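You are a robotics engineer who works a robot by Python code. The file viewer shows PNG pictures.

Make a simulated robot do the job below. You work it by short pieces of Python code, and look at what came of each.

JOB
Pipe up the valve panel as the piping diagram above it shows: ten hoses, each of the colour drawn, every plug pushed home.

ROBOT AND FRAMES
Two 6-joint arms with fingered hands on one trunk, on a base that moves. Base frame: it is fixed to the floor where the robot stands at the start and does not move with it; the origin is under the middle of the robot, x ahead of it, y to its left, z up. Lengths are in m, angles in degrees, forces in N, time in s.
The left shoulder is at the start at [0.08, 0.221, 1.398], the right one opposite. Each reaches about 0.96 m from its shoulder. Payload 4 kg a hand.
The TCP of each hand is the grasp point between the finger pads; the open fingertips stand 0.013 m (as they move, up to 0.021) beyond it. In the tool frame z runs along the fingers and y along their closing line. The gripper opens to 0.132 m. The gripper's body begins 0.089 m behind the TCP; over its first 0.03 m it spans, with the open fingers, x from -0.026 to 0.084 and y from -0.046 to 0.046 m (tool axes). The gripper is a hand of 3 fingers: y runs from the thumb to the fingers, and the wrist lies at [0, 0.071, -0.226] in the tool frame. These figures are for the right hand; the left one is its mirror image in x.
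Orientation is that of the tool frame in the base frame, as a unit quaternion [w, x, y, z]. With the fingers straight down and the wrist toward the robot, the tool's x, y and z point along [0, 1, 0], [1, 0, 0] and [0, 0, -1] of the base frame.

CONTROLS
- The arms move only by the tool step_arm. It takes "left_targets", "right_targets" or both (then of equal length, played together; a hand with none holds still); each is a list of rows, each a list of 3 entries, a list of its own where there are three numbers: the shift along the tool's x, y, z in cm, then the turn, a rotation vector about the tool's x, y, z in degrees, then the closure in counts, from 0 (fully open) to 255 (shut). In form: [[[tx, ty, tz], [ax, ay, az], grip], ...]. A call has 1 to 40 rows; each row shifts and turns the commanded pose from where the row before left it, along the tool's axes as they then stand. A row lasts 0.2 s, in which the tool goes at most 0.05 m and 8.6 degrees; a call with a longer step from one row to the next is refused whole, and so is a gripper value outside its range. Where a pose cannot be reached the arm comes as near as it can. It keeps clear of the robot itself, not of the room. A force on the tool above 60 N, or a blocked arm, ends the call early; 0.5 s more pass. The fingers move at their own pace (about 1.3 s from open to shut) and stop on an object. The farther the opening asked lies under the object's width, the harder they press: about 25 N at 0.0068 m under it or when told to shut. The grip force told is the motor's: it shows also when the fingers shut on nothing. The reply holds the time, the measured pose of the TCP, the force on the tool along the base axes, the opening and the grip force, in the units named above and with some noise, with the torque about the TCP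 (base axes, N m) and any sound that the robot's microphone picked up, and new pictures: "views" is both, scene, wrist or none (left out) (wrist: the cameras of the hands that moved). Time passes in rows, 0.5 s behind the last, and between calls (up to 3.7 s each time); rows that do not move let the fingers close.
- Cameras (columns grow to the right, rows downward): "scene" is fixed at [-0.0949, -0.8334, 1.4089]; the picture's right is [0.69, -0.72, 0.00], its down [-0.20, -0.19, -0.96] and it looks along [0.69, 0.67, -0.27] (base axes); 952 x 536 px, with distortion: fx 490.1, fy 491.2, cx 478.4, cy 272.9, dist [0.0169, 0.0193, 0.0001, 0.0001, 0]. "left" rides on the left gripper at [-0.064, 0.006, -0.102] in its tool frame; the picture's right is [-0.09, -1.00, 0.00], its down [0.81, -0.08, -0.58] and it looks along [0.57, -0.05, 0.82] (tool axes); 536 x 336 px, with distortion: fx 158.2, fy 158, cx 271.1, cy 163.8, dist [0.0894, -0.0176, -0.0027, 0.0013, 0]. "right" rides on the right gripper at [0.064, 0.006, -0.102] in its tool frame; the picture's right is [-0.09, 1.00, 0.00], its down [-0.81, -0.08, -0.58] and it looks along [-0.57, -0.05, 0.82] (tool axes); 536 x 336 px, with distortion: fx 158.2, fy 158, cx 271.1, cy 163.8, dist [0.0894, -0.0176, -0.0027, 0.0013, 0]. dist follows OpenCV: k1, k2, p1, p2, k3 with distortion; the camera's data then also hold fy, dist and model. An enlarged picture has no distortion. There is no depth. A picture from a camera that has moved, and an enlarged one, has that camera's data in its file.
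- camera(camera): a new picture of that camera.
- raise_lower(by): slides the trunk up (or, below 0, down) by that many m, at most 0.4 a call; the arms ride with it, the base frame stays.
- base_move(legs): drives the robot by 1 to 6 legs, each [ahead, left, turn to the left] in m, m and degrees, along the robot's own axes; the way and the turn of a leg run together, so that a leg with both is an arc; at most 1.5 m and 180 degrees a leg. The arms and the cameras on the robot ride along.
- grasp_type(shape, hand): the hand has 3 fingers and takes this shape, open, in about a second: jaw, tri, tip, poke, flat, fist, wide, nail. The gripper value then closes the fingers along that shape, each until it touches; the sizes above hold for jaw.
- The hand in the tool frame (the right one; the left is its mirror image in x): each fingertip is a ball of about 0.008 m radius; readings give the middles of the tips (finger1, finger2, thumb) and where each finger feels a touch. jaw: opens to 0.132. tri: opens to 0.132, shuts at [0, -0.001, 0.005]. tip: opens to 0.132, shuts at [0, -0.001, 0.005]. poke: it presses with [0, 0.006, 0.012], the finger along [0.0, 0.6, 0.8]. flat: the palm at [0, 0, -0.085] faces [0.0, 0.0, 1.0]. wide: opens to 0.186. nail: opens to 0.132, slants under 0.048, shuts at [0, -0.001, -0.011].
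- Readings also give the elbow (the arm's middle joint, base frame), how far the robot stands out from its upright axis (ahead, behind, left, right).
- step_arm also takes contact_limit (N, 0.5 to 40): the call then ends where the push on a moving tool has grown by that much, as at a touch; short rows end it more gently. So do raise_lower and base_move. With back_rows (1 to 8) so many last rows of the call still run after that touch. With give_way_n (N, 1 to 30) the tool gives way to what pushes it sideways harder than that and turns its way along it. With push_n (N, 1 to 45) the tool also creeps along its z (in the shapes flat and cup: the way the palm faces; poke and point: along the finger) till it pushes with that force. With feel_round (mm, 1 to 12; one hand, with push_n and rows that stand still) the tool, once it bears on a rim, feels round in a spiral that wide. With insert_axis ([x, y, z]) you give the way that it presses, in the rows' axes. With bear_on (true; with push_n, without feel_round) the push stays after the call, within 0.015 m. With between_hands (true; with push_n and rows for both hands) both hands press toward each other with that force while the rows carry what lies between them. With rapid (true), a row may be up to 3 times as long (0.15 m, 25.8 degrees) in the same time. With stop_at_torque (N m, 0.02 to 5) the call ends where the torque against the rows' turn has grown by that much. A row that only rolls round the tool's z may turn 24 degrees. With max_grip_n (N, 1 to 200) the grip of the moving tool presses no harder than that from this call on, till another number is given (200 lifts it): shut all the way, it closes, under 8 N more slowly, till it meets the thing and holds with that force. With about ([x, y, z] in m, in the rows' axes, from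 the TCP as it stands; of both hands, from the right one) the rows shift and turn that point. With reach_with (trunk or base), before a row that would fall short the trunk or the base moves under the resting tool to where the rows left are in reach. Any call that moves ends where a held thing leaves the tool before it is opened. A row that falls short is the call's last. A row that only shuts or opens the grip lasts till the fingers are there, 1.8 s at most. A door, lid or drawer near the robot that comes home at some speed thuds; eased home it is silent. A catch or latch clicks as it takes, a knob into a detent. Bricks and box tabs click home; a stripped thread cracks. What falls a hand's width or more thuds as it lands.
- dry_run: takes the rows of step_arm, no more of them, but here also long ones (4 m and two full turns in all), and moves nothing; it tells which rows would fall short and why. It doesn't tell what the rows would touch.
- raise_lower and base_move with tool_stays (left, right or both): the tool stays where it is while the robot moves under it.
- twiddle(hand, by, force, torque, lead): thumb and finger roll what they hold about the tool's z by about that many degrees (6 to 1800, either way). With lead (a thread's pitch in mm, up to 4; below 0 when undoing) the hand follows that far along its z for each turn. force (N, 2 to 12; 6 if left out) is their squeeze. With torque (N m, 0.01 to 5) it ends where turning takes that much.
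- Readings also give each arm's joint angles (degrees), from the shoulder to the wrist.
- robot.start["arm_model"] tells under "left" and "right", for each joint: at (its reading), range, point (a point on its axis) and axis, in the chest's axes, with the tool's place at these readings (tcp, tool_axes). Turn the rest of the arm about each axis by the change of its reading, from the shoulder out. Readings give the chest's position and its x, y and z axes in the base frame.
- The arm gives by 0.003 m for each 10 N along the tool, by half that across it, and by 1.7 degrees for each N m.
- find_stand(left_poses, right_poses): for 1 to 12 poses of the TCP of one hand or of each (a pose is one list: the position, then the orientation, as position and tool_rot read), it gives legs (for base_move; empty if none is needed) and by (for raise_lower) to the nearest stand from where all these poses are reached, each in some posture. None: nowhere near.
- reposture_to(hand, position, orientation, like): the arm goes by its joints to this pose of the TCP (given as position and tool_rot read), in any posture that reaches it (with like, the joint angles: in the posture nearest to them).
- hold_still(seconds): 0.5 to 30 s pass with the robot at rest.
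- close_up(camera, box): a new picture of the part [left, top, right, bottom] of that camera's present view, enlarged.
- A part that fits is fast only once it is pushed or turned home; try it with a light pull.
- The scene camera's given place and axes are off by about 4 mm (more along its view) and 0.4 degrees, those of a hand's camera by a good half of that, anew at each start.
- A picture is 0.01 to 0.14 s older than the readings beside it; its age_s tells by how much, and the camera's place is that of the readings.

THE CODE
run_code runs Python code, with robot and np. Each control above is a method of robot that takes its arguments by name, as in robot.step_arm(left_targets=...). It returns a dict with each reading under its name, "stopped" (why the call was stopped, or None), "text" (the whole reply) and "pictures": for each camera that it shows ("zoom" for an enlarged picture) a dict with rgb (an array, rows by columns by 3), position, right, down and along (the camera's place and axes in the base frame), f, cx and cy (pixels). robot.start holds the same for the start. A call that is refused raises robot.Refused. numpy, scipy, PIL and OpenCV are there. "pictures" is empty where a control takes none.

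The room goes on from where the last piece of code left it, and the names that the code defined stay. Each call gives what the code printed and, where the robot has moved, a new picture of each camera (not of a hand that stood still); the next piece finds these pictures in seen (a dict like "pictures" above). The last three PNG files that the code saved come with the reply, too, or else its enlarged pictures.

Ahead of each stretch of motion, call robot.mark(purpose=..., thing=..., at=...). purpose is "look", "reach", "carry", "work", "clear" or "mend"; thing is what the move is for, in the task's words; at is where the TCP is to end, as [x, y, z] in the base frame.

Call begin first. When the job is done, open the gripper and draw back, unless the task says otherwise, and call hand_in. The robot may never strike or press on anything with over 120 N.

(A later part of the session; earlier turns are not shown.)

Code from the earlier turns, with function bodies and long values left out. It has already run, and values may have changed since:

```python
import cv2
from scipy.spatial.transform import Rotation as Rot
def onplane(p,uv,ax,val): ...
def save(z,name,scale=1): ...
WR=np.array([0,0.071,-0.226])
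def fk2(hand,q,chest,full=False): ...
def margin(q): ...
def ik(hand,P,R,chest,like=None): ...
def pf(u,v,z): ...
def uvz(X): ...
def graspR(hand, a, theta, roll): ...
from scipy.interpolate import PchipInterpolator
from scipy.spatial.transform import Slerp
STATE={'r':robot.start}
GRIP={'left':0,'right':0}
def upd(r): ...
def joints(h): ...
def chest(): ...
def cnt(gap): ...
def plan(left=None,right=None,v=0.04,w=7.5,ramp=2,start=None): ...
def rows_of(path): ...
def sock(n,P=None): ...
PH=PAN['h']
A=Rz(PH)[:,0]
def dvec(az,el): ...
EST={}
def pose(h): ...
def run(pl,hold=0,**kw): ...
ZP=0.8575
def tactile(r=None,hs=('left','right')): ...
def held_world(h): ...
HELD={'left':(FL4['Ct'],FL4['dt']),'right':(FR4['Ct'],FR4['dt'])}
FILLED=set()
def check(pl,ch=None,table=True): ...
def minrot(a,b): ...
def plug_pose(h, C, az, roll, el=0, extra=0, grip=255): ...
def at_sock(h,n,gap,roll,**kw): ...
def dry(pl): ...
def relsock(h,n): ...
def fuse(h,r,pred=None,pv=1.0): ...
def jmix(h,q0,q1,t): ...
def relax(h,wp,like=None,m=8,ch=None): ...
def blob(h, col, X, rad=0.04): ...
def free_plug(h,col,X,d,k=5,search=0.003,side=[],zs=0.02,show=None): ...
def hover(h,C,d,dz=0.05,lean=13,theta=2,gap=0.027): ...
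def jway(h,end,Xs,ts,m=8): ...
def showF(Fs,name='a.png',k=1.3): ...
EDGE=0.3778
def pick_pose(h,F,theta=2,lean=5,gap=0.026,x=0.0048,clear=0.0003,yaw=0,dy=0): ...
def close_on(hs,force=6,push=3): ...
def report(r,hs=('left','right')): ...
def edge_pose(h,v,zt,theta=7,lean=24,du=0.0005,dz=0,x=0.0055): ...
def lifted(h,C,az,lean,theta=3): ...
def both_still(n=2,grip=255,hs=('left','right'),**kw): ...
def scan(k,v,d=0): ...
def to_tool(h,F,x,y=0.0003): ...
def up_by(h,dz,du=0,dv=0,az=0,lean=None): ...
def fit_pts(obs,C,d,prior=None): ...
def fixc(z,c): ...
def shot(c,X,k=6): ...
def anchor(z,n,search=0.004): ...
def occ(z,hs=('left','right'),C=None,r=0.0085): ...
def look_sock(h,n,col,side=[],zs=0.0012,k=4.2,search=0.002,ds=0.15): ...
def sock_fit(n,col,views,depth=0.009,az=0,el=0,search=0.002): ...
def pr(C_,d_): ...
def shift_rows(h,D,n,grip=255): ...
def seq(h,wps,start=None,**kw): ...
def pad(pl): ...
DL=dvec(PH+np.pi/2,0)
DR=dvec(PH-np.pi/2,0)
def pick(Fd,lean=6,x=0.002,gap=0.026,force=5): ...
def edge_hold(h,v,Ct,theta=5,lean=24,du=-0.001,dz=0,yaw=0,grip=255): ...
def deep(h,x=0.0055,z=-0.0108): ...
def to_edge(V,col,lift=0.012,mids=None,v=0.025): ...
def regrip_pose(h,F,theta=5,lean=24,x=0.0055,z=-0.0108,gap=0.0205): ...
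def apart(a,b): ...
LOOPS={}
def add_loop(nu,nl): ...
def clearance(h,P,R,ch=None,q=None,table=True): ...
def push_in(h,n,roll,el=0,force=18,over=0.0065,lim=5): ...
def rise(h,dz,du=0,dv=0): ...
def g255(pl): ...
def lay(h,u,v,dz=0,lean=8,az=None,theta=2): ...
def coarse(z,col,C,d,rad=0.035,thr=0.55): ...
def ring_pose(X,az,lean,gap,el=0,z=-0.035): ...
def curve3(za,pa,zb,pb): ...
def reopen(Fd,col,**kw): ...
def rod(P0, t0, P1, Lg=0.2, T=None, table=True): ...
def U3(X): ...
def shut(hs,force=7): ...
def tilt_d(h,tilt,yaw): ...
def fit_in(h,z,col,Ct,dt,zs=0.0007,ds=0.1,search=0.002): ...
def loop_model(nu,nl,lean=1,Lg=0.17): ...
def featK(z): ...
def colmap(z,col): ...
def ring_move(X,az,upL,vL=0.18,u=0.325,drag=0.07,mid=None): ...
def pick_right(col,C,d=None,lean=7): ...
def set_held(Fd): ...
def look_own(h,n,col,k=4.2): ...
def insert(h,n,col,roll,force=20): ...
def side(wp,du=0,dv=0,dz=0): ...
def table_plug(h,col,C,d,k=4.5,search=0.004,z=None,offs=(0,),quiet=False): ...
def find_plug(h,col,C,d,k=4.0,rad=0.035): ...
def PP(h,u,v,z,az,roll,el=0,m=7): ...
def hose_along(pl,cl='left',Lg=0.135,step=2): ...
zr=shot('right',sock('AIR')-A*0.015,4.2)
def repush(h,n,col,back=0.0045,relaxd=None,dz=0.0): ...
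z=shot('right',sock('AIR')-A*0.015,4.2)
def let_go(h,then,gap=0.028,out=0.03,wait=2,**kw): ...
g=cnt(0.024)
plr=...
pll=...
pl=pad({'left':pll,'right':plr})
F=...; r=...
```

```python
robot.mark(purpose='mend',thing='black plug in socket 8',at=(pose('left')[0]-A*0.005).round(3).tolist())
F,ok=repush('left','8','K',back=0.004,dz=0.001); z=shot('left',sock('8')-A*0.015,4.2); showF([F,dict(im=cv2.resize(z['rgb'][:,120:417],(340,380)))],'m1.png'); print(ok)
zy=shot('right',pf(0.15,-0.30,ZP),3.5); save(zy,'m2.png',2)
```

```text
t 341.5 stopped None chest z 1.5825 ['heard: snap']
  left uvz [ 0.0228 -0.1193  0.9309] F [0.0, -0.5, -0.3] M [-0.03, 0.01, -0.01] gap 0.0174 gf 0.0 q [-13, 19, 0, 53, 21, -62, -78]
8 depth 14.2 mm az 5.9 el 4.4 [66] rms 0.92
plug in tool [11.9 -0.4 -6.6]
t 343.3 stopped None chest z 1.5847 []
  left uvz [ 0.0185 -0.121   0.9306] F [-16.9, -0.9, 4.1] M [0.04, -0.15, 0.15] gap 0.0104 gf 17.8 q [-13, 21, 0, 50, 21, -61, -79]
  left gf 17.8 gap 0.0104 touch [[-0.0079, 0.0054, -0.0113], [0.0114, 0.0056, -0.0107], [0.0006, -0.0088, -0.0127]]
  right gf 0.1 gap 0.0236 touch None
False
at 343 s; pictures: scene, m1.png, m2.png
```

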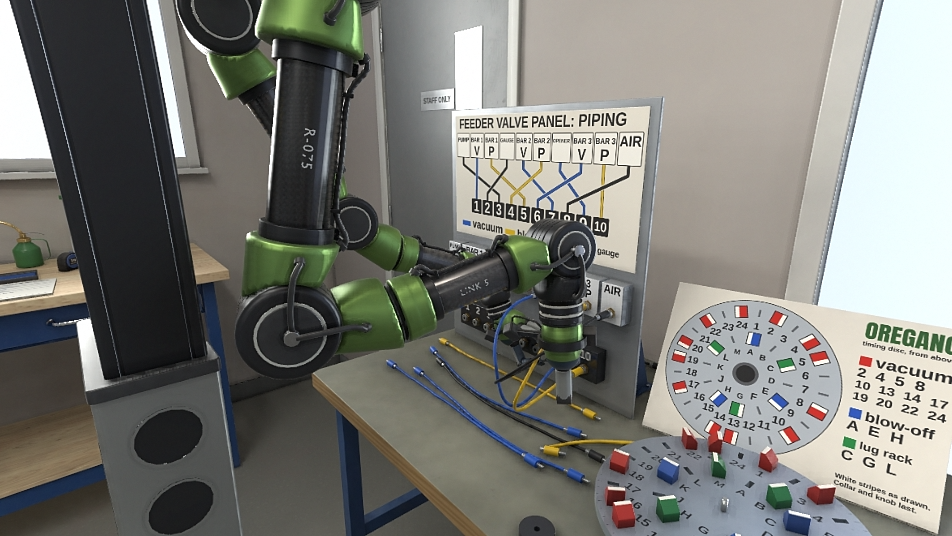

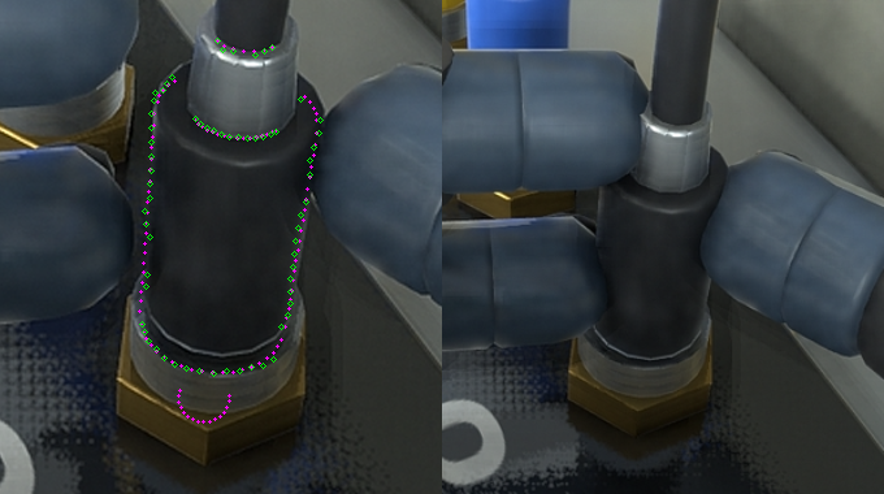

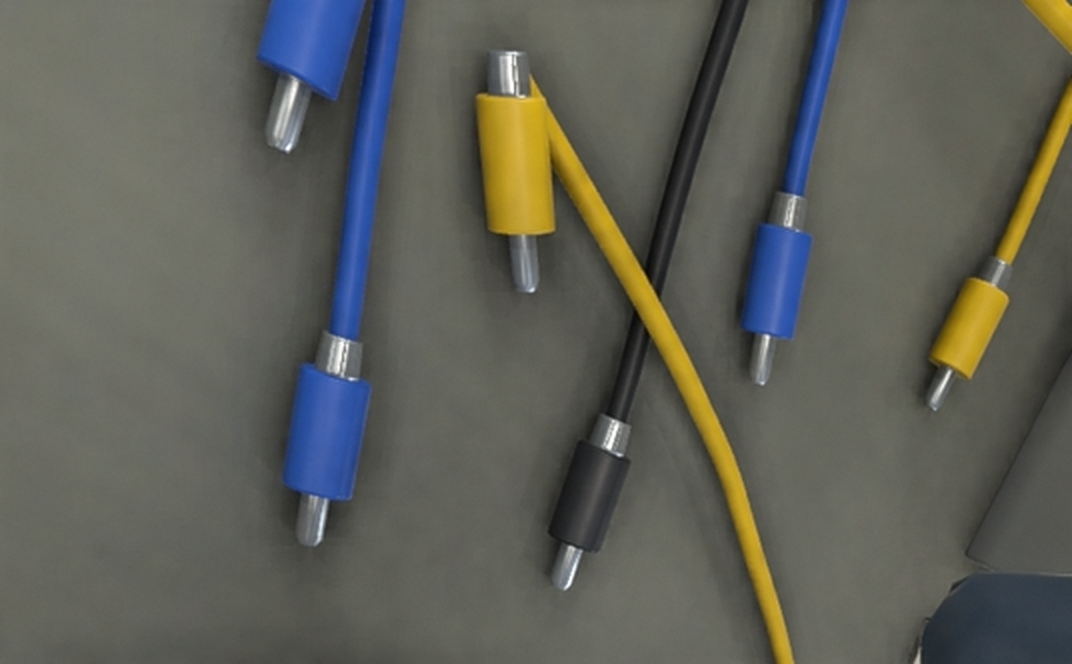

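```python
FILLED.add('8'); FILLED.add('AIR')
LOOPS['B3P']=np.array([[0.034,-0.198,0.935],[0.08,-0.2,0.925],[0.16,-0.215,0.925],[0.197,-0.216,0.931],[0.208,-0.214,0.946],[0.2,-0.213,0.975],[0.17,-0.212,1.01],[0.12,-0.207,1.045],[0.056,-0.2,1.07]])
LOOPS['AIR']=np.array([[0.034,-0.11,0.935],[0.12,-0.10,0.925],[0.19,-0.11,0.94],[0.2,-0.15,0.99],[0.16,-0.205,1.035],[0.10,-0.24,1.062],[0.034,-0.252,1.075]])
dens=lambda L:PchipInterpolator(np.arange(len(L)),L)(np.linspace(0,len(L)-1,40))
LOOPS['B3P']=dens(LOOPS['B3P']); LOOPS['AIR']=dens(LOOPS['AIR'])
CL=pf(0.183,0.145,ZP); CR_=onplane(zy,np.array([328,432])/2,2,ZP); print(uvz(CR_))
hl=hover('left',CL,DL,dz=0.032,lean=13); hr=hover('right',CR_,DR,dz=0.032,lean=13); g=hl[2]
P,R=pose('left'); R2=graspR('left',A,12,70); S=Slerp([0,1],Rot.from_matrix([R2,hl[1]]))
pll=let_go('left',[(pf(0.045,-0.01,0.937),R2,g),(pf(0.10,0.09,0.94),S(0.35).as_matrix(),g),(pf(0.165,0.135,0.92),S(0.8).as_matrix(),g),hl],gap=0.027,out=0.025,v=0.037)
plr=seq('right',[relax('right',(side(hr,du=0.015,dv=0.008,dz=0.07)[0],graspR('right',dvec(PH-np.radians(80),0),2,24),g),m=7),hr],v=0.015)
pl=pad({'left':pll,'right':[plr[0]]*(len(pll)-len(plr))+plr}); check(pl)
if dry(pl):
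    robot.mark(purpose='reach',thing='blue hose for BAR 2 V-7',at=hl[0].round(3).tolist())
    r=run(pl,max_grip_n=6); Fl=find_plug('left','B',CL,DL,rad=0.025); Fr=find_plug('right','B',CR_,DR,rad=0.025); showF([Fl,Fr],'m1.png')
```

```text
[ 0.1832 -0.3412  0.8575]
left rows 22 min margin 6 at 21 jump 7 end q [  -2.   -2.    0.   84.   -0. -109.    3.] clear [(-2.6, 'p8', 'ttip', 0), (-1.8, 's8', 'ftip', 0), (2.5, 'lowblock', 'fdj', 0), (3.3, 'loopOPEN', 'cam', 4)]
right rows 22 min margin 6 at 17 jump 6 end q [   6.   -2.    0.   84.   -4. -109.   -5.] clear [(34.5, 'loopB3P', 'cam', 22), (39.0, 'disc', 'fk', 22), (39.9, 'table', 'ttip', 22), (64.2, 'loopAIR', 'cam', 20)]
hands apart 0.223
t 348.2 stopped None chest z 1.5843 []
  left uvz [0.1848 0.1421 0.8875] F [0.0, -0.2, 0.4] M [-0.01, 0.05, -0.01] gap 0.0276 gf 0.1 q [-2, -3, 0, 86, 0, -109, 4]
  right uvz [ 0.1852 -0.3379  0.8905] F [0.3, -0.6, 0.1] M [0.0, -0.03, -0.01] gap 0.0267 gf 0.0 q [6, -3, 0, 86, -5, -110, -6]
  err left [-1.7  1.3 -2. ] mm 0.22 deg
  err right [-2.1 -0.5  1. ] mm 0.19 deg
left table plug [0.1833 0.1425 0.8574] az 87.8 moved [-0.4 -3.  -0.1] tool [-0.6 -5.4 29.6] [85] rms 0.62
right table plug [ 0.1849 -0.3426  0.8575] az -79.6 moved [-0.2  3.1  0. ] tool [-3.5 -7.  32.4] [88] rms 0.20
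at 348 s; pictures: scene, right, left, m1.png
```

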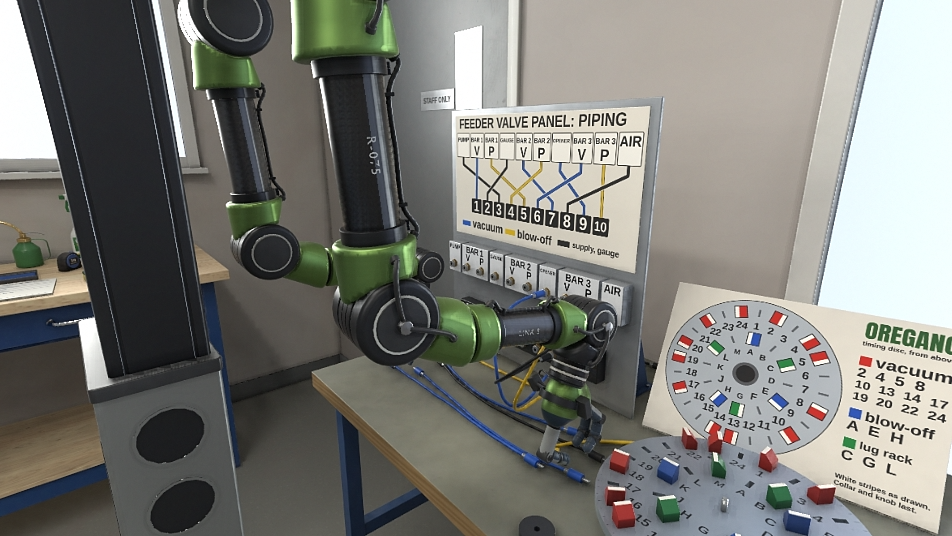

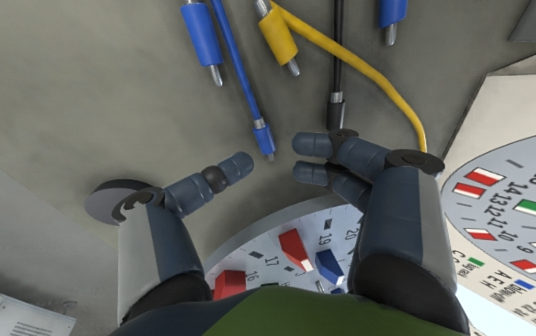

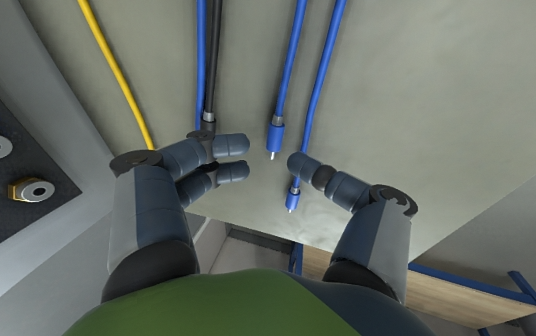

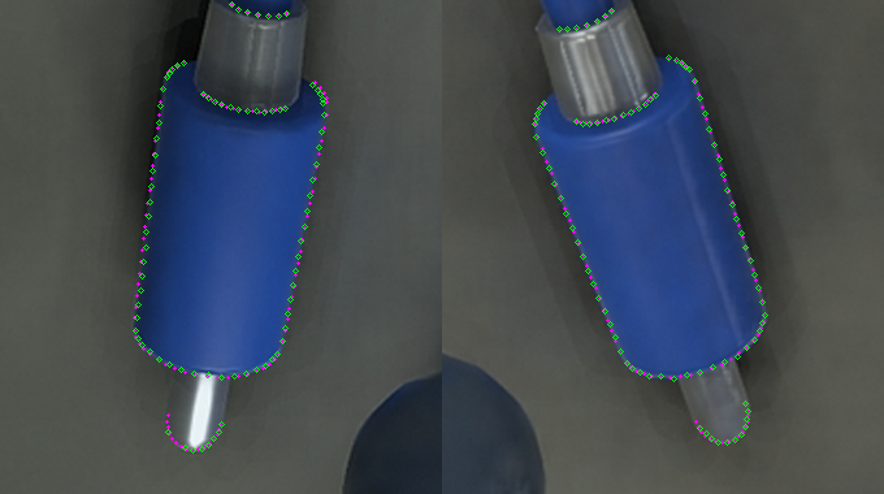

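```python
robot.mark(purpose='reach',thing='blue hose for BAR 2 V-7',at=Fr['C'].round(3).tolist())
ok=pick({'left':Fl,'right':Fr},lean=7,gap=0.0215,force=5); Fs=[]
if ok:
    V={'left':0.180,'right':0.180-0.4872}
    mids={'left':[plug_pose('left',pf(0.188,0.1435,ZP+0.026),89,13),plug_pose('left',pf(0.27,0.155,ZP+0.036),90,19)],'right':[plug_pose('right',pf(0.19,-0.3425,ZP+0.026),-84,13),plug_pose('right',pf(0.27,-0.3315,ZP+0.036),-90,19)]}
    Fd=to_edge(V,'B',mids=mids,v=0.03); Fs+=list(Fd.values())
    if all(abs(uvz(F['C'])[0]-EDGE+0.0015)<0.003 and F['n'][0]>45 for F in Fd.values()):
        Fd=reopen(Fd,'B',x=0.0032,theta=4.5,z={'left':-0.0113,'right':-0.0118}); Fs+=list(Fd.values()); set_held(Fd)
    showF(Fs,'m1.png',1.1)
```

```text
left rows 5 min margin 5 at 2 jump 4 end q [  -3.    4.    0.   71.   -1. -107.    1.] clear [(2.9, 'table', 'ttip', 5), (97.7, 'sB1P', 'wrist', 5), (103.0, 'sGAUGE', 'wrist', 5), (105.1, 'loopOPEN', 'cam', 4)]
right rows 5 min margin 6 at 0 jump 4 end q [   5.    3.    0.   71.  -10. -106.  -15.] clear [(2.9, 'table', 'ttip', 5), (33.8, 'disc', 'body1', 5), (35.4, 'loopB3P', 'cam', 0), (52.6, 'loopAIR', 'wrist', 5)]
hands apart 0.305
t 350.0 stopped None chest z 1.5844 []
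  left uvz [0.1835 0.1403 0.8516] F [-0.5, -0.7, 1.2] M [0.03, 0.04, 0.02] gap 0.022 gf 0.0 q [-3, 3, 0, 72, -1, -108, 2]
  right uvz [ 0.1839 -0.3407  0.851 ] F [-1.7, 0.1, 1.6] M [-0.03, 0.02, 0.02] gap 0.022 gf 0.2 q [5, 3, 0, 72, -10, -106, -15]
  err left [-1.2 -0.3  0.9] mm 0.37 deg
  err right [ 0.2 -0.1  0.2] mm 0.22 deg
t 352.3 stopped None chest z 1.5844 ['left_mean force: [0.06, 0.43, 3.15]', 'right_mean force: [0.15, -0.41, 2.83]']
  left uvz [0.1829 0.1406 0.8505] F [0.1, 0.2, 2.4] M [0.0, 0.0, 0.01] gap 0.009 gf 5.4 q [-3, 3, 0, 72, -1, -107, 2]
  right uvz [ 0.1842 -0.3409  0.8496] F [0.4, 0.0, 3.7] M [0.0, 0.0, 0.0] gap 0.0104 gf 5.0 q [5, 3, 0, 72, -10, -106, -15]
  left gf 5.4 gap 0.009 touch [[-0.0109, 0.0074, -0.008], [0.0104, 0.0071, -0.008], [-0.0003, -0.0055, -0.0105]]
  right gf 5.0 gap 0.0104 touch [[0.0112, 0.0068, -0.0087], [-0.0114, 0.0071, -0.0078], [-0.001, -0.0073, -0.0117]]
left rows 10 min margin 7 at 1 jump 8 end q [  8. -34.   0. 102.  -4. -83.  -4.] clear [(2.5, 'table', 'ttip', 0), (99.8, 'sB1P', 'wrist', 0), (104.9, 'sGAUGE', 'wrist', 0), (105.0, 'loopOPEN', 'cam', 0)]
right rows 10 min margin 8 at 1 jump 8 end q [  1. -35.   0. 102.  -2. -83.   2.] clear [(1.7, 'table', 'ttip', 0), (32.9, 'disc', 'body1', 0), (39.4, 'loopB3P', 'cam', 0), (53.5, 'loopAIR', 'wrist', 0)]
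hands apart 0.304
t 354.8 stopped None chest z 1.5836 []
  left uvz [0.3745 0.1775 0.8521] F [-0.1, 1.5, 1.8] M [-0.03, 0.06, 0.0] gap 0.0079 gf 5.0 q [8, -35, 0, 102, -4, -83, -5]
  right uvz [ 0.3733 -0.3063  0.8514] F [-1.4, -1.0, 2.0] M [0.06, -0.01, 0.01] gap 0.0088 gf 5.5 q [0, -35, 0, 102, -2, -84, 3]
  err left [-0.5 -0.8  0.2] mm 0.38 deg
  err right [ 0.7 -0.8 -0.5] mm 0.29 deg
  left gf 5.0 gap 0.0079 touch [[-0.0101, 0.0064, -0.006], [0.0109, 0.0058, -0.0047], [-0.0008, -0.0056, -0.0093]]
  right gf 5.5 gap 0.0088 touch [[0.0085, 0.0057, -0.0066], [-0.0128, 0.0062, -0.006], [-0.0012, -0.0072, -0.0087]]
left table plug [0.3767 0.1786 0.8574] az 91.4 moved [-0.1 -1.4 -0.1] tool [ 1.4  0.1 -5.7] [48] rms 0.52
right table plug [ 0.376  -0.3077  0.8575] az -90.2 moved [ 0.7 -0.6 -0. ] tool [-1.8 -0.  -6.5] [56] rms 0.45
t 357.7 stopped None chest z 1.5834 []
  left uvz [0.371  0.177  0.8464] F [-0.4, -0.4, 0.3] M [0.01, 0.02, 0.01] gap 0.0208 gf 0.0 q [4, -34, 0, 100, -4, -82, 0]
  right uvz [ 0.3714 -0.3053  0.8464] F [0.2, 0.5, -0.1] M [-0.02, 0.03, 0.0] gap 0.0212 gf 0.1 q [-2, -34, 0, 100, -3, -82, 6]
  err left [ 0.8  0.6 -0.4] mm 0.17 deg
  err right [0.2 0.2 0.1] mm 0.33 deg
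left table plug [0.3769 0.1792 0.8574] az 91.4 moved [-0.6  0.7 -0.1] tool [  3.2  -0.8 -12.2] [85] rms 0.81
right table plug [ 0.3767 -0.308   0.8575] az -92.4 moved [-0.6 -0.3  0.1] tool [ -3.7  -0.3 -12.1] [89] rms 0.20
at 358 s; pictures: scene, right, left, m1.png
```

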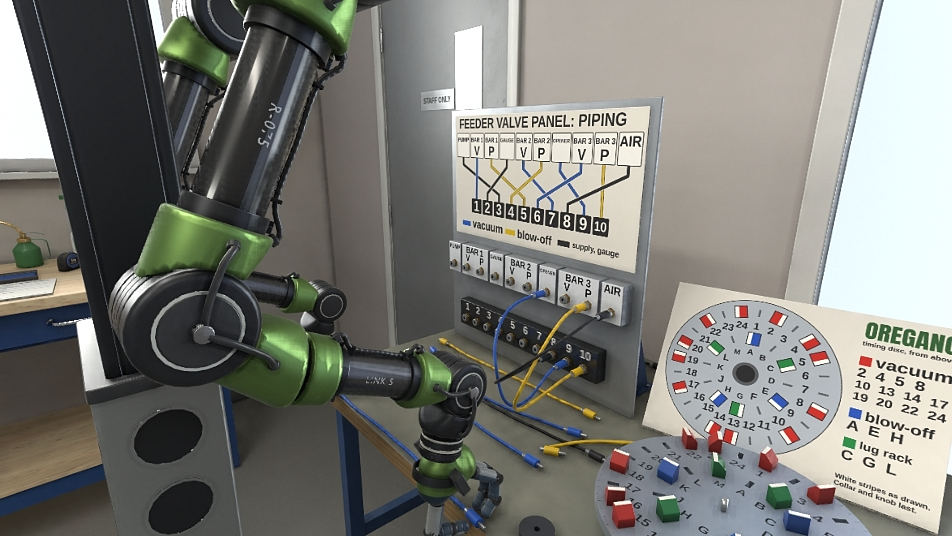

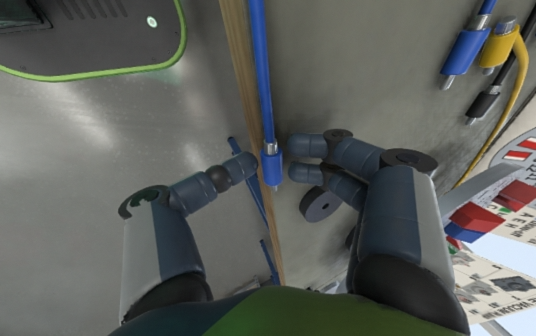

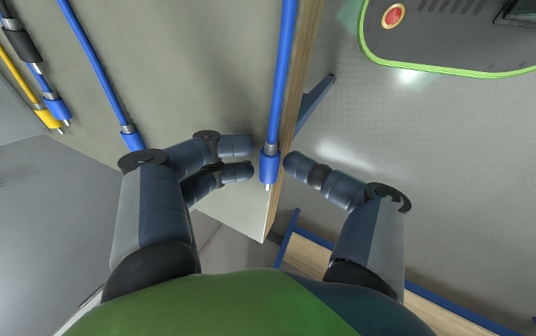

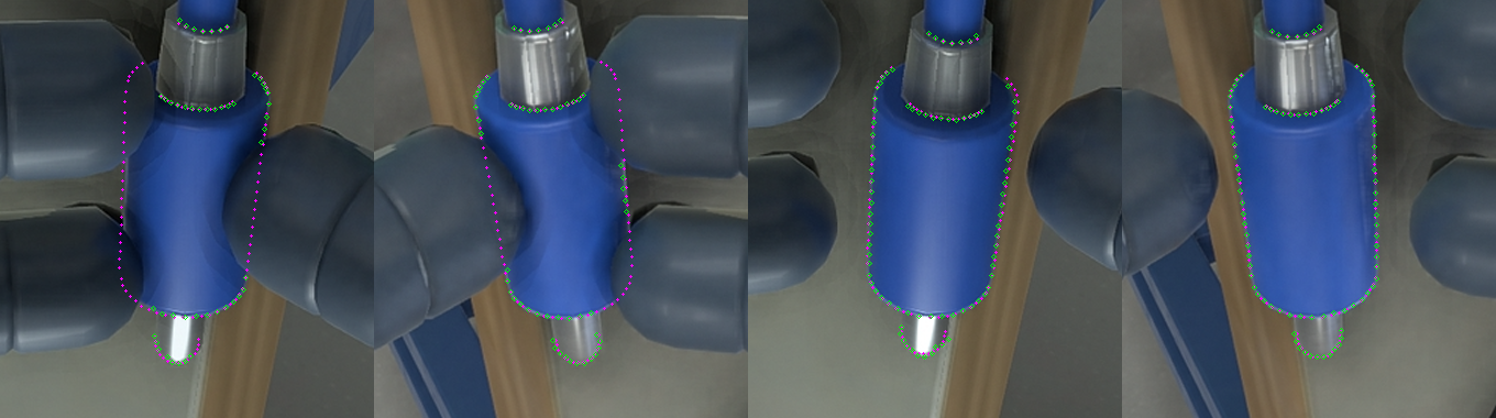

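```python
def scan(h,n,rolls,gap=-0.0134):
    for ro in rolls:
        P,R,g=at_sock(h,n,gap,ro); q=ik(h,P,R,chest(),joints(h)); P2,R2,_=at_sock(h,n,0.03,ro); q2=ik(h,P2,R2,chest(),joints(h))
        print(h,n,ro,None if q is None else (q.round(0),round(margin(q)),round(margin(q2))),[c for c in clearance(h,P,R,q=q) if c[1]!='s'+n][:4])
scan('right','B2V',(5,15,25,35,45)); scan('left','7',(55,61,70,80))
wr=[PP('right',0.368,-0.303,0.895,-92,27,7),PP('right',0.31,-0.215,1.02,-75,44,16),PP('right',0.20,-0.06,1.10,-38,44,13),at_sock('right','B2V',0.04,33,el=4),at_sock('right','B2V',0.007,30)]
wl=[PP('left',0.368,0.173,0.895,92,27,5),PP('left',0.33,0.21,0.98,95,40,12),PP('left',0.28,0.27,1.03,92,48,14),PP('left',0.26,0.28,1.05,88,50,14),PP('left',0.255,0.275,1.05,86,50,14)]
pl=plan(left=wl,right=wr,v=0.035,w=6.5); check(pl); print(dry(pl)); hose_along(pl,'right',step=3); hose_along(pl,'left',step=3)
```

```text
right B2V 5 (array([ -37.,   41.,    0.,   50.,  -31., -109.,  -58.]), 6, 0) [(-0.7, 'sGAUGE', 'fdj'), (6.3, 'sB2P', 'tk'), (7.2, 'upblock', 'fk'), (30.4, 'plate', 'wrist')]
right B2V 15 (array([ -34.,   36.,    0.,   60.,  -23., -107.,  -59.]), 8, 3) [(3.1, 'sGAUGE', 'fdj'), (4.6, 'sB2P', 'tk'), (7.2, 'upblock', 'fk'), (30.4, 'plate', 'wrist')]
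right B2V 25 (array([ -31.,   32.,    0.,   67.,  -15., -103.,  -61.]), 12, 7) [(4.6, 'sB2P', 'tk'), (7.2, 'upblock', 'fk'), (8.8, 'sGAUGE', 'fdj'), (30.4, 'plate', 'wrist')]
right B2V 35 (array([-27.,  28.,   0.,  71.,  -6., -99., -62.]), 16, 12) [(5.4, 'sB2P', 'tk'), (7.2, 'upblock', 'fk'), (15.4, 'sGAUGE', 'fdj'), (30.4, 'plate', 'wrist')]
right B2V 45 (array([-24.,  25.,   0.,  73.,   3., -94., -64.]), 21, 18) [(7.3, 'sB2P', 'tp'), (7.3, 'upblock', 'fk'), (21.7, 'sGAUGE', 'fdj'), (28.1, 'pOPEN', 'tp')]
left 7 55 (array([-10.,  22.,   0.,  51.,  15., -67., -82.]), 48, 44) [(7.8, 'lowblock', 'fdj'), (7.8, 'sGAUGE', 'flange2'), (8.2, 'upblock', 'wrist'), (9.4, 'sB2V', 'flange2')]
left 7 61 (array([ -7.,  23.,   0.,  47.,  22., -64., -88.]), 45, 47) [(-2.0, 'sGAUGE', 'wrist'), (7.8, 'lowblock', 'fdj'), (8.2, 'upblock', 'wrist'), (10.1, 's5', 'body1')]
left 7 70 (array([ -5.,  27.,   0.,  36.,  34., -60., -98.]), 34, 50) [(-1.5, 'sGAUGE', 'wrist'), (0.2, 'sB1P', 'wrist'), (2.4, 's5', 'body1'), (7.8, 'lowblock', 'fdj')]
left 7 80 None [(-0.3, 's5', 'body1'), (2.7, 'sB1P', 'wrist'), (7.6, 's4', 'body1'), (7.8, 'lowblock', 'fdj')]
left rows 22 min margin 19 at 19 jump 9 end q [ 24. -35.   0. 127. -12. -75. -24.] clear [(3.1, 'table', 'rtip', 0), (220.6, 'sPUMP', 'rdj', 22), (225.1, 'sB1V', 'rdj', 22), (234.1, 'upblock', 'fdj', 22)]
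right rows 22 min margin 10 at 15 jump 9 end q [ -30.   27.    0.   74.  -10. -103.  -61.] clear [(3.1, 'table', 'rtip', 0), (17.6, 'sB2V', 'ftip', 22), (23.2, 'sGAUGE', 'fdj', 22), (23.7, 'loopOPEN', 'tk', 20)]
hands apart 0.199
left hand would fall short: row 13, 14, 15, 16, 17, 18, 19, 20 (row 13: the arm would meet the robot's body; short by 0.012 m and 2.0 degrees; no clear posture reaches the last pose from here; it does with the base 0.071 m ahead and 0.071 to the left; it does with the tool turned by [2.0, 14.0, 5.0] degrees about the base axes; with reach_with the robot looks for a place from which the rows are in reach)
left fingertips at the last pose, as now bent (base frame): [[0.524, 0.138, 1.059], [0.527, 0.161, 1.066], [0.502, 0.161, 1.035]]
right fingertips at the last pose, as now bent (base frame): [[0.695, -0.092, 1.081], [0.719, -0.096, 1.082], [0.704, -0.126, 1.064]]
False
2 span 0.438 mid [ 0.343 -0.063  0.856] M tool [  0. -10.  -0.] loop 0.165 OPEN
5 span 0.414 mid [ 0.352 -0.038  0.881] M tool [ -0. -15.  -9.] loop 0.138 B3P
8 span 0.381 mid [0.338 0.003 0.906] M tool [ -1. -18. -15.] loop 0.114 AIR
11 span 0.347 mid [0.329 0.044 0.931] M tool [ -1. -20. -20.] loop 0.112 AIR
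14 span 0.311 mid [0.31  0.075 0.944] M tool [ -1. -19. -23.] loop 0.134 OPEN
17 span 0.282 mid [0.286 0.091 0.939] M tool [ -1. -21. -22.] loop 0.105 OPEN
20 span 0.292 mid [0.242 0.09  0.944] M tool [ -1. -24. -18.] loop 0.096 OPEN
2 span 0.438 mid [ 0.342 -0.068  0.856] M tool [ 0. 11.  1.] loop 0.161 OPEN
5 span 0.414 mid [ 0.341 -0.045  0.88 ] M tool [-1. 13. 10.] loop 0.134 B3P
8 span 0.381 mid [ 0.31  -0.01   0.901] M tool [-1. 14. 13.] loop 0.106 AIR
11 span 0.347 mid [0.281 0.027 0.918] M tool [-1. 16. 15.] loop 0.090 AIR
14 span 0.310 mid [0.252 0.058 0.925] M tool [-2. 17. 19.] loop 0.076 OPEN
17 span 0.282 mid [0.234 0.079 0.919] M tool [-2. 18. 23.] loop 0.062 OPEN
20 span 0.291 mid [0.207 0.09  0.925] M tool [-2. 17. 21.] loop 0.077 OPEN
at 358 s; pictures: scene
```

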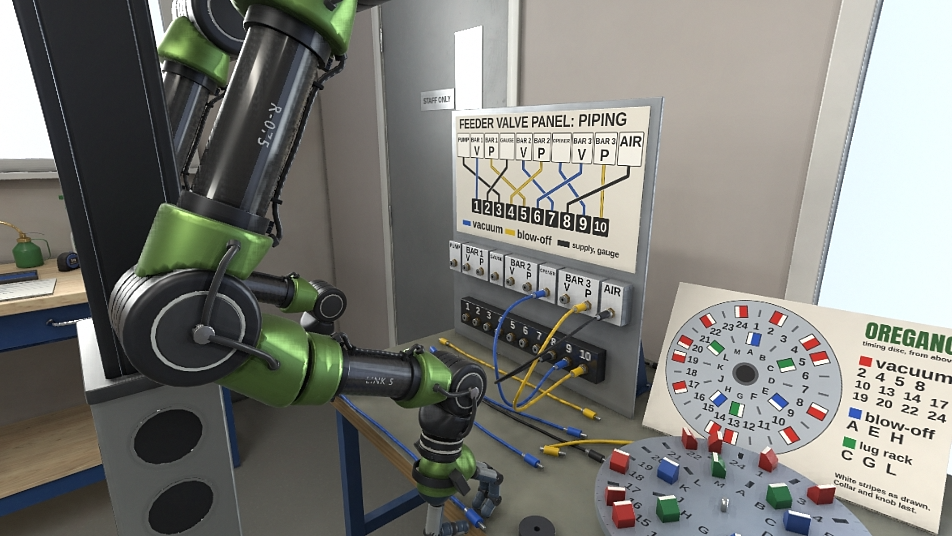

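```python
def push_in(h,n,roll,el=0,force=20,over=0.0075,lim=5):
    robot.mark(purpose='work',thing='plug into socket '+n,at=at_sock(h,n,-0.0134,roll)[0].round(3).tolist())
    p1=seq(h,[at_sock(h,n,0.003,roll,el=el),at_sock(h,n,-0.003,roll,el=el)],v=0.005,ramp=0)
    p2=seq(h,[at_sock(h,n,-0.0134-over,roll,el=el)],start=p1[-1][:2],v=0.005,ramp=0)
    r=upd(robot.step_arm(**{h+'_targets':rows_of(p1)},contact_limit=lim)); f=np.linalg.norm(r[h+'_contact_force']); ok=False
    print(r['clock'],r['stopped'],r[h+'_contact_force'],r[h+'_finger_gap'])
    if not r['stopped'] and f<lim:
        r=upd(robot.step_arm(**{h+'_targets':[[[0,0,0],[0,0,0],255]]+rows_of(p2)},max_grip_n=force,contact_limit=30)); ok='snap' in r['text']
        f=-np.array(r[h+'_contact_force'])@A
        if not ok and not r['stopped'] and 9<f<20:
            print('more',f); r=upd(robot.step_arm(**{h+'_targets':shift_rows(h,A*0.004,1)+[[[0,0,0],[0,0,0],255]]*2})); ok='snap' in r['text']
    fuse(h,r); report(r,[h]); tactile(hs=[h]); relsock(h,n)
    if ok: FILLED.add(n)
    return ok
def body_clear(h,n,roll):
    e=at_sock(h,n,-0.0134,roll); q=ik(h,e[0],e[1],chest(),joints(h))
    if q is None: return (-99,'reach','')
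    return [c for c in clearance(h,e[0],e[1],q=q) if c[2] in('wrist','body1','body2','body3','flange1','flange2','troot','cam','fore') and 'loop' not in c[1]][0]
def insert(h,n,col,roll,force=20):
    F=look_own(h,n,col); Fs=[F]; ok=False
    if F['good'] and F['anch'] and (F['dev']>6.5 or np.abs(F['e'][1:]).max()>4):
        pl=plan(**{h:[at_sock(h,n,0.006,roll)]},v=0.008,w=7,ramp=0); r=upd(robot.step_arm(**{h+'_targets':rows_of(pl[h])})); EST[h]=pl[h][-1][:2]
        F=look_own(h,n,col); F['anch']=True; Fs.append(F)
    bc=body_clear(h,n,roll); print(bc)
    if F['good'] and F['anch'] and F['dev']<=6.5 and np.abs(F['e'][1:]).max()<=4 and bc[0]>0:
        ok=push_in(h,n,roll,force=force); z=shot(h,sock(n)-A*0.015,4.2); Fs.append(dict(im=cv2.resize(z['rgb'][:,120:417],(340,380))))
    showF(Fs,'m2.png'); print('in' if ok else 'NOT in',n); return ok
wl=[PP('left',0.368,0.173,0.895,92,27,5),PP('left',0.27,0.15,0.975,60,42,8),PP('left',0.115,0.07,0.95,8,58,2),side(at_sock('left','7',0.02,58),dv=0.028),at_sock('left','7',0.007,55)]
wr=[PP('right',0.368,-0.303,0.895,-92,27,7),PP('right',0.33,-0.25,0.99,-85,40,16),PP('right',0.31,-0.19,1.06,-75,48,20),PP('right',0.30,-0.16,1.08,-68,50,20),PP('right',0.295,-0.15,1.085,-66,50,20)]
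pl=plan(left=wl,right=wr,v=0.036,w=7); check(pl); hose_along(pl,'left',step=3); ok=False
if dry(pl) and shut(['left','right'],8):
    robot.mark(purpose='carry',thing='blue hose to socket 7',at=wl[-1][0].round(3).tolist())
    r=run(g255(pl)); tactile()
    if not r['stopped']: ok=insert('left','7','B',55)
    save(shot('scene',pf(0.15,-0.1,1.0),3),'m1.png',1.2)
```

```text
left rows 21 min margin 28 at 4 jump 11 end q [-10.  18.   0.  57.  15. -69. -81.] clear [(3.1, 'table', 'rtip', 0), (17.1, 's7', 'ftip', 21), (20.5, 'loopOPEN', 'rk', 19), (21.7, 'p8', 'fd', 21)]
right rows 21 min margin 10 at 15 jump 9 end q [ -63.  -30.    0.  129.  -25. -105.   34.] clear [(3.1, 'table', 'rtip', 0), (72.2, 'disc', 'fk', 0), (94.7, 'loopB3P', 'rdj', 7), (100.3, 'loopAIR', 'rdj', 11)]
hands apart 0.211
2 span 0.438 mid [ 0.344 -0.067  0.856] M tool [-0. 11.  1.] loop 0.163 OPEN
5 span 0.400 mid [ 0.353 -0.061  0.865] M tool [-1. 20. 11.] loop 0.142 B3P
8 span 0.362 mid [ 0.339 -0.055  0.873] M tool [-1. 20. 15.] loop 0.126 B3P
11 span 0.339 mid [ 0.329 -0.052  0.88 ] M tool [-1. 20. 17.] loop 0.127 B3P
14 span 0.324 mid [ 0.314 -0.048  0.885] M tool [-1. 18. 18.] loop 0.126 AIR
17 span 0.304 mid [ 0.29  -0.06   0.883] M tool [-2. 16. 20.] loop 0.076 OPEN
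20 span 0.295 mid [ 0.266 -0.091  0.881] M tool [-2. 16. 23.] loop 0.035 OPEN
  left gf 7.9 gap 0.0117 touch [[-0.008, 0.0085, -0.0122], [0.0113, 0.007, -0.0105], [0.0008, -0.0071, -0.014]]
  right gf 8.0 gap 0.0109 touch [[0.0092, 0.008, -0.0105], [-0.0107, 0.0069, -0.0094], [0.0005, -0.0069, -0.0147]]
t 364.6 stopped None chest z 1.5831 []
  left uvz [ 0.035  -0.0753  0.9276] F [0.0, -0.6, -0.6] M [-0.01, 0.0, 0.0] gap 0.0112 gf 8.0 q [-10, 17, 0, 59, 15, -69, -81]
  right uvz [ 0.2863 -0.1466  1.0756] F [-0.6, -0.4, -0.6] M [-0.01, -0.01, 0.02] gap 0.0105 gf 7.5 q [-64, -30, 0, 129, -25, -106, 35]
  err left [ 0.6  0.2 -0.2] mm 0.31 deg
  err right [ 0.5 -0.4 -0.9] mm 0.43 deg
  left gf 8.0 gap 0.0112 touch [[-0.0084, 0.007, -0.0124], [0.0105, 0.0061, -0.011], [0.0005, -0.0059, -0.0131]]
  right gf 7.5 gap 0.0105 touch [[0.0085, 0.0069, -0.0101], [-0.0103, 0.0061, -0.0117], [0.0002, -0.007, -0.0123]]
no hole 7 0.5886221
left anchor None in hand [  5.9  -0.2 -11.2] tilt -2.2 yaw -6.2 rms 0.43 [62] True
left 7 tip u,v,z mm [ 4.1  4.8 -0.9] az 9.7 el -0.4
(-10.3, 'upblock', 'wrist')
NOT in 7
at 365 s; pictures: scene, right, left, m2.png, m1.png
```

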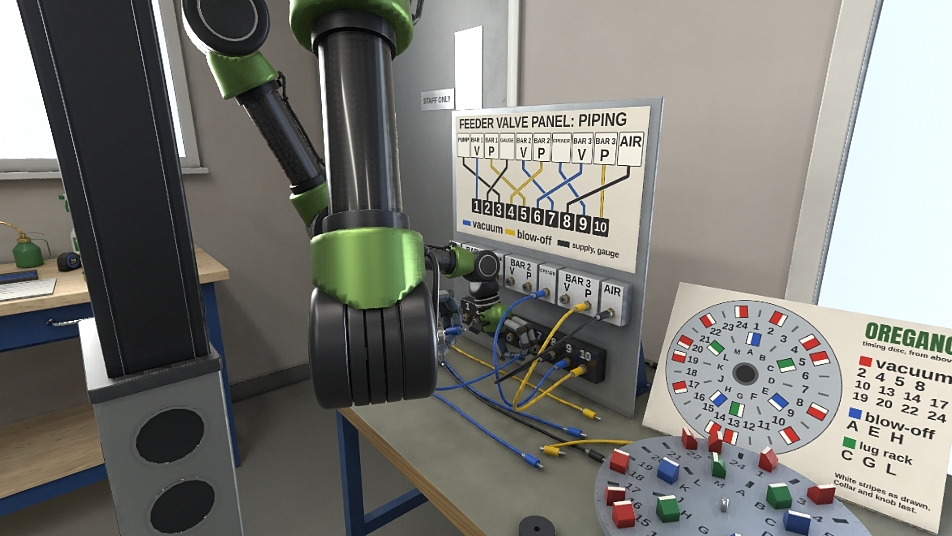

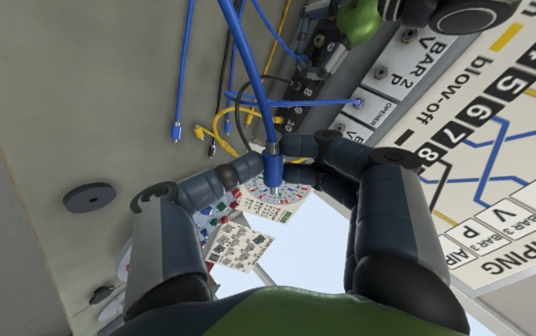

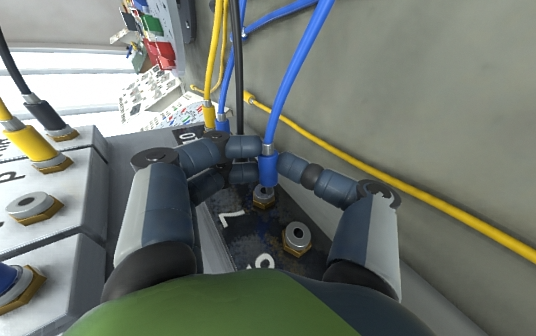

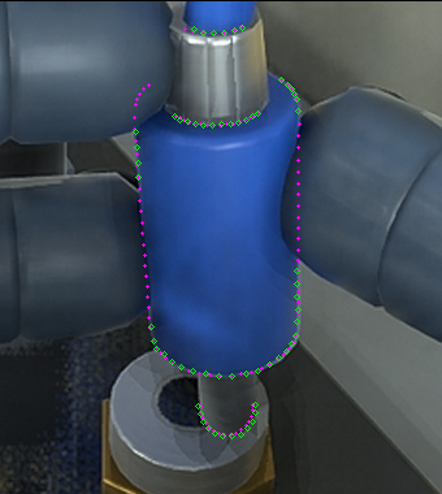

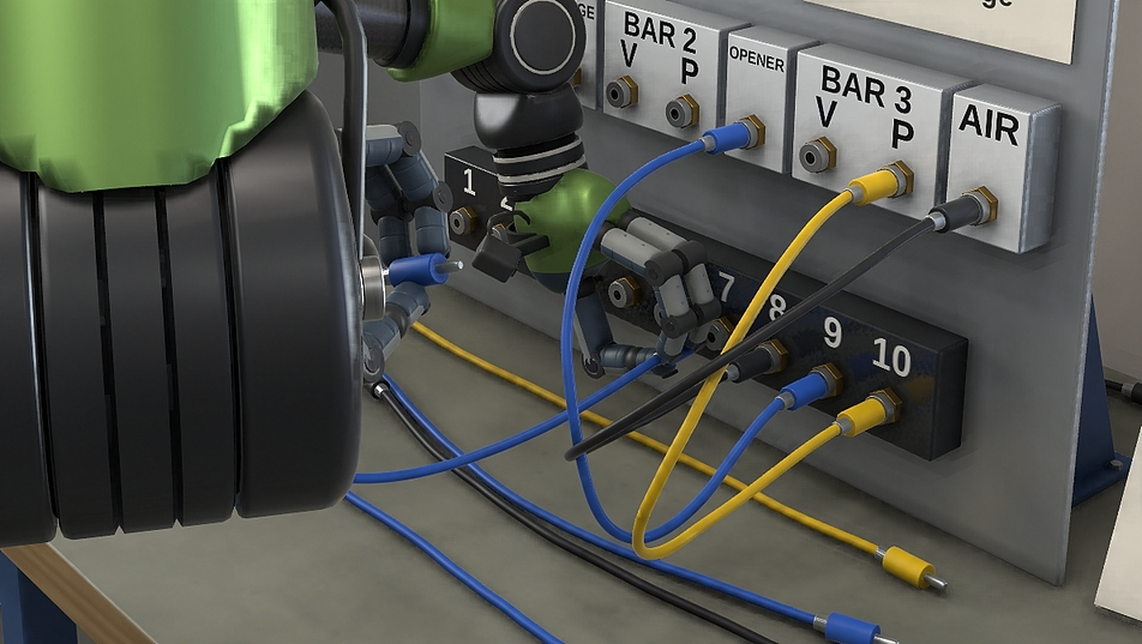

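```python
def askew(h,deg):
    C,d=HELD[h]; t,y=np.degrees(np.arcsin([d[2],d[1]])); d2=tilt_d(h,t+deg,y); HELD[h]=(C+(d-d2)*0.024,d2)
def look2(h,n,col,other):
    C,d=held_world(h); z=shot(h,(C+sock(n)*2+sock(other))/4,3.6); z,e=anchor(z,other)
    if e is not None: EST[h]=(EST[h][0]+e,EST[h][1])
    Ct,dt=HELD[h]; F=fit_in(h,z,col,Ct,dt,zs=0.0004,ds=0.08); HELD[h]=(F['Ct'],F['dt']); print(h,'anchor',None if e is None else (e*1000).round(1),(F['Ct']*1000).round(1),'tilt %.1f yaw %.1f'%(F['tilt'],F['yaw']),F['n'],'rms %.2f'%F['rms']); relsock(h,n); return F
F=look2('left','7','B','6'); showF([F],'m1.png'); H1=HELD['left']; ok=False
for dg in(3.5,4.5,5.5,6.5):
    HELD['left']=H1; askew('left',dg); bc=body_clear('left','7',53); print(dg,bc)
    if bc[0]>2: break
if F['n'][0]>45 and F['rms']<1 and bc[0]>2:
    pl=plan(left=[at_sock('left','7',0.0045,53)],v=0.008,w=7,ramp=0); r=upd(robot.step_arm(left_targets=rows_of(pl['left']))); EST['left']=pl['left'][-1][:2]
    ok=push_in('left','7',53); save(shot('left',sock('7')-A*0.015,4.2),'m2.png',1.3)
print(ok); tactile()
```

```text
no hole 6 0.9771281
left anchor None [  6.2  -0.2 -10.8] tilt -2.5 yaw -6.3 [50] rms 0.40
left 7 tip u,v,z mm [ 3.8  4.7 -1. ] az 9.9 el -0.3
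3.5 (1.9, 'sB2V', 'flange2')
4.5 (4.4, 'sB2V', 'flange2')
366.3 None [-2.4, -0.6, -0.1] 0.0113
t 367.9 stopped None chest z 1.5843 ['the left wrist leant on something, up to 59 N', 'hardest press of base, trunk or arm so far: 58 N']
  left uvz [ 0.0272 -0.0768  0.9252] F [-4.3, -0.2, 0.1] M [-0.01, -0.09, 0.02] gap 0.0095 gf 20.0 q [-10, 23, 0, 48, 13, -65, -88]
  left gf 20.0 gap 0.0095 touch [[-0.0079, 0.0083, -0.0119], [0.0112, 0.0062, -0.0112], [0.0012, -0.0067, -0.014]]
left 7 tip u,v,z mm [-5.  -0.9 -1.8] az -0.2 el -0.4
False
  left gf 20.0 gap 0.0095 touch [[-0.0079, 0.0083, -0.0119], [0.0112, 0.0062, -0.0112], [0.0012, -0.0067, -0.014]]
  right gf 8.3 gap 0.0104 touch [[0.0086, 0.0073, -0.011], [-0.0114, 0.0062, -0.0099], [0.0004, -0.0074, -0.0132]]
at 368 s; hardest press of base, trunk or arm so far: 58 N; pictures: scene, right, left, m1.png, m2.png
```

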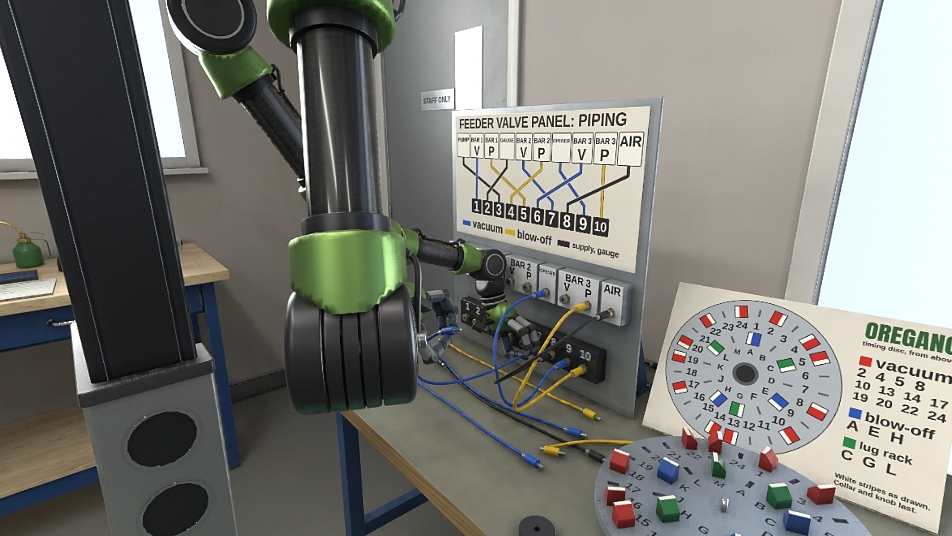

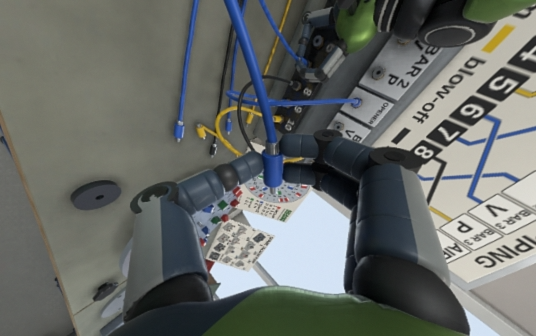

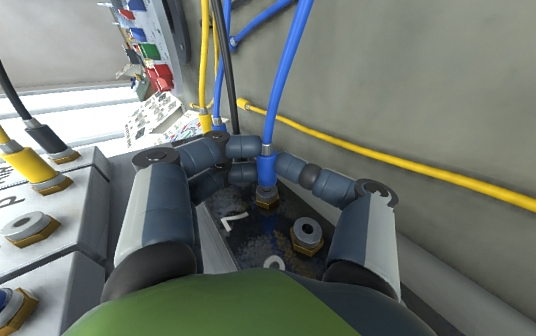

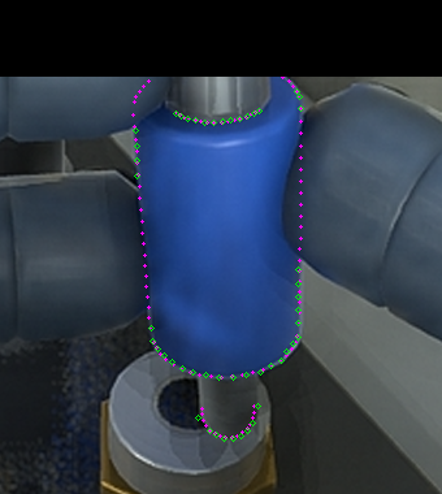

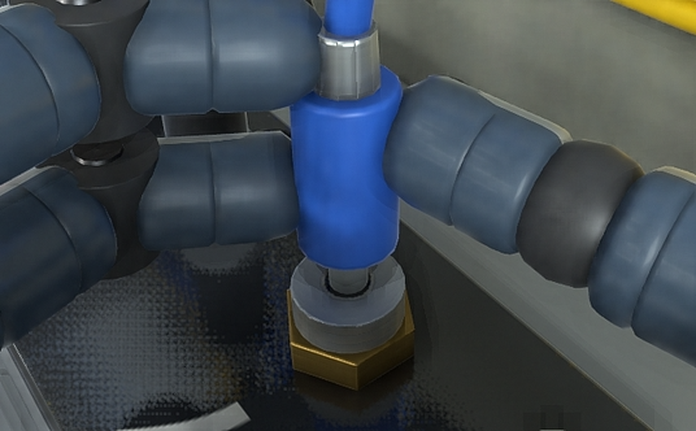

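```python
qL=joints('left'); PLc,RLc=pose('left'); _,_,(sh,el_,wr_)=fk2('left',qL,chest(),True); print('wrist',uvz(wr_),uvz(PLc+RLc@WR),'elbow',uvz(el_)); WCON=(qL.copy(),PLc.copy(),RLc.copy())
zs=shot('scene',wr_,5); zr=shot('right',wr_,2.5)
robot.mark(purpose='mend',thing='blue plug in socket 7',at=PLc.round(3).tolist())
r=upd(robot.step_arm(left_targets=shift_rows('left',-A*0.0145,2),max_grip_n=8)); fuse('left',r); report(r,['left']); tactile(); relsock('left','7')
save(zs,'m1.png'); save(zr,'m2.png',1.5)
```

```text
wrist [0.0468 0.0607 1.1178] [0.0409 0.0601 1.118 ] elbow [0.356  0.1167 1.258 ]
t 368.9 stopped None chest z 1.5834 ['the left wrist leant on something, up to 61 N', 'hardest press of base, trunk or arm so far: 61 N']
  left uvz [ 0.0261 -0.0758  0.9258] F [-3.4, -0.6, 0.5] M [0.06, -0.04, -0.03] gap 0.009 gf 8.3 q [-10, 20, 0, 55, 13, -67, -87]
  left gf 8.3 gap 0.009 touch [[-0.0077, 0.0074, -0.0117], [0.0113, 0.0083, -0.0102], [0.0013, -0.006, -0.0132]]
  right gf 8.0 gap 0.0104 touch [[0.0071, 0.0073, -0.0108], [-0.0109, 0.0055, -0.0102], [0.0005, -0.0069, -0.0125]]
left 7 tip u,v,z mm [-6.1  0.1 -1. ] az -0.1 el -0.1
at 369 s; hardest press of base, trunk or arm so far: 61 N; pictures: scene, right, m1.png, m2.png
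```

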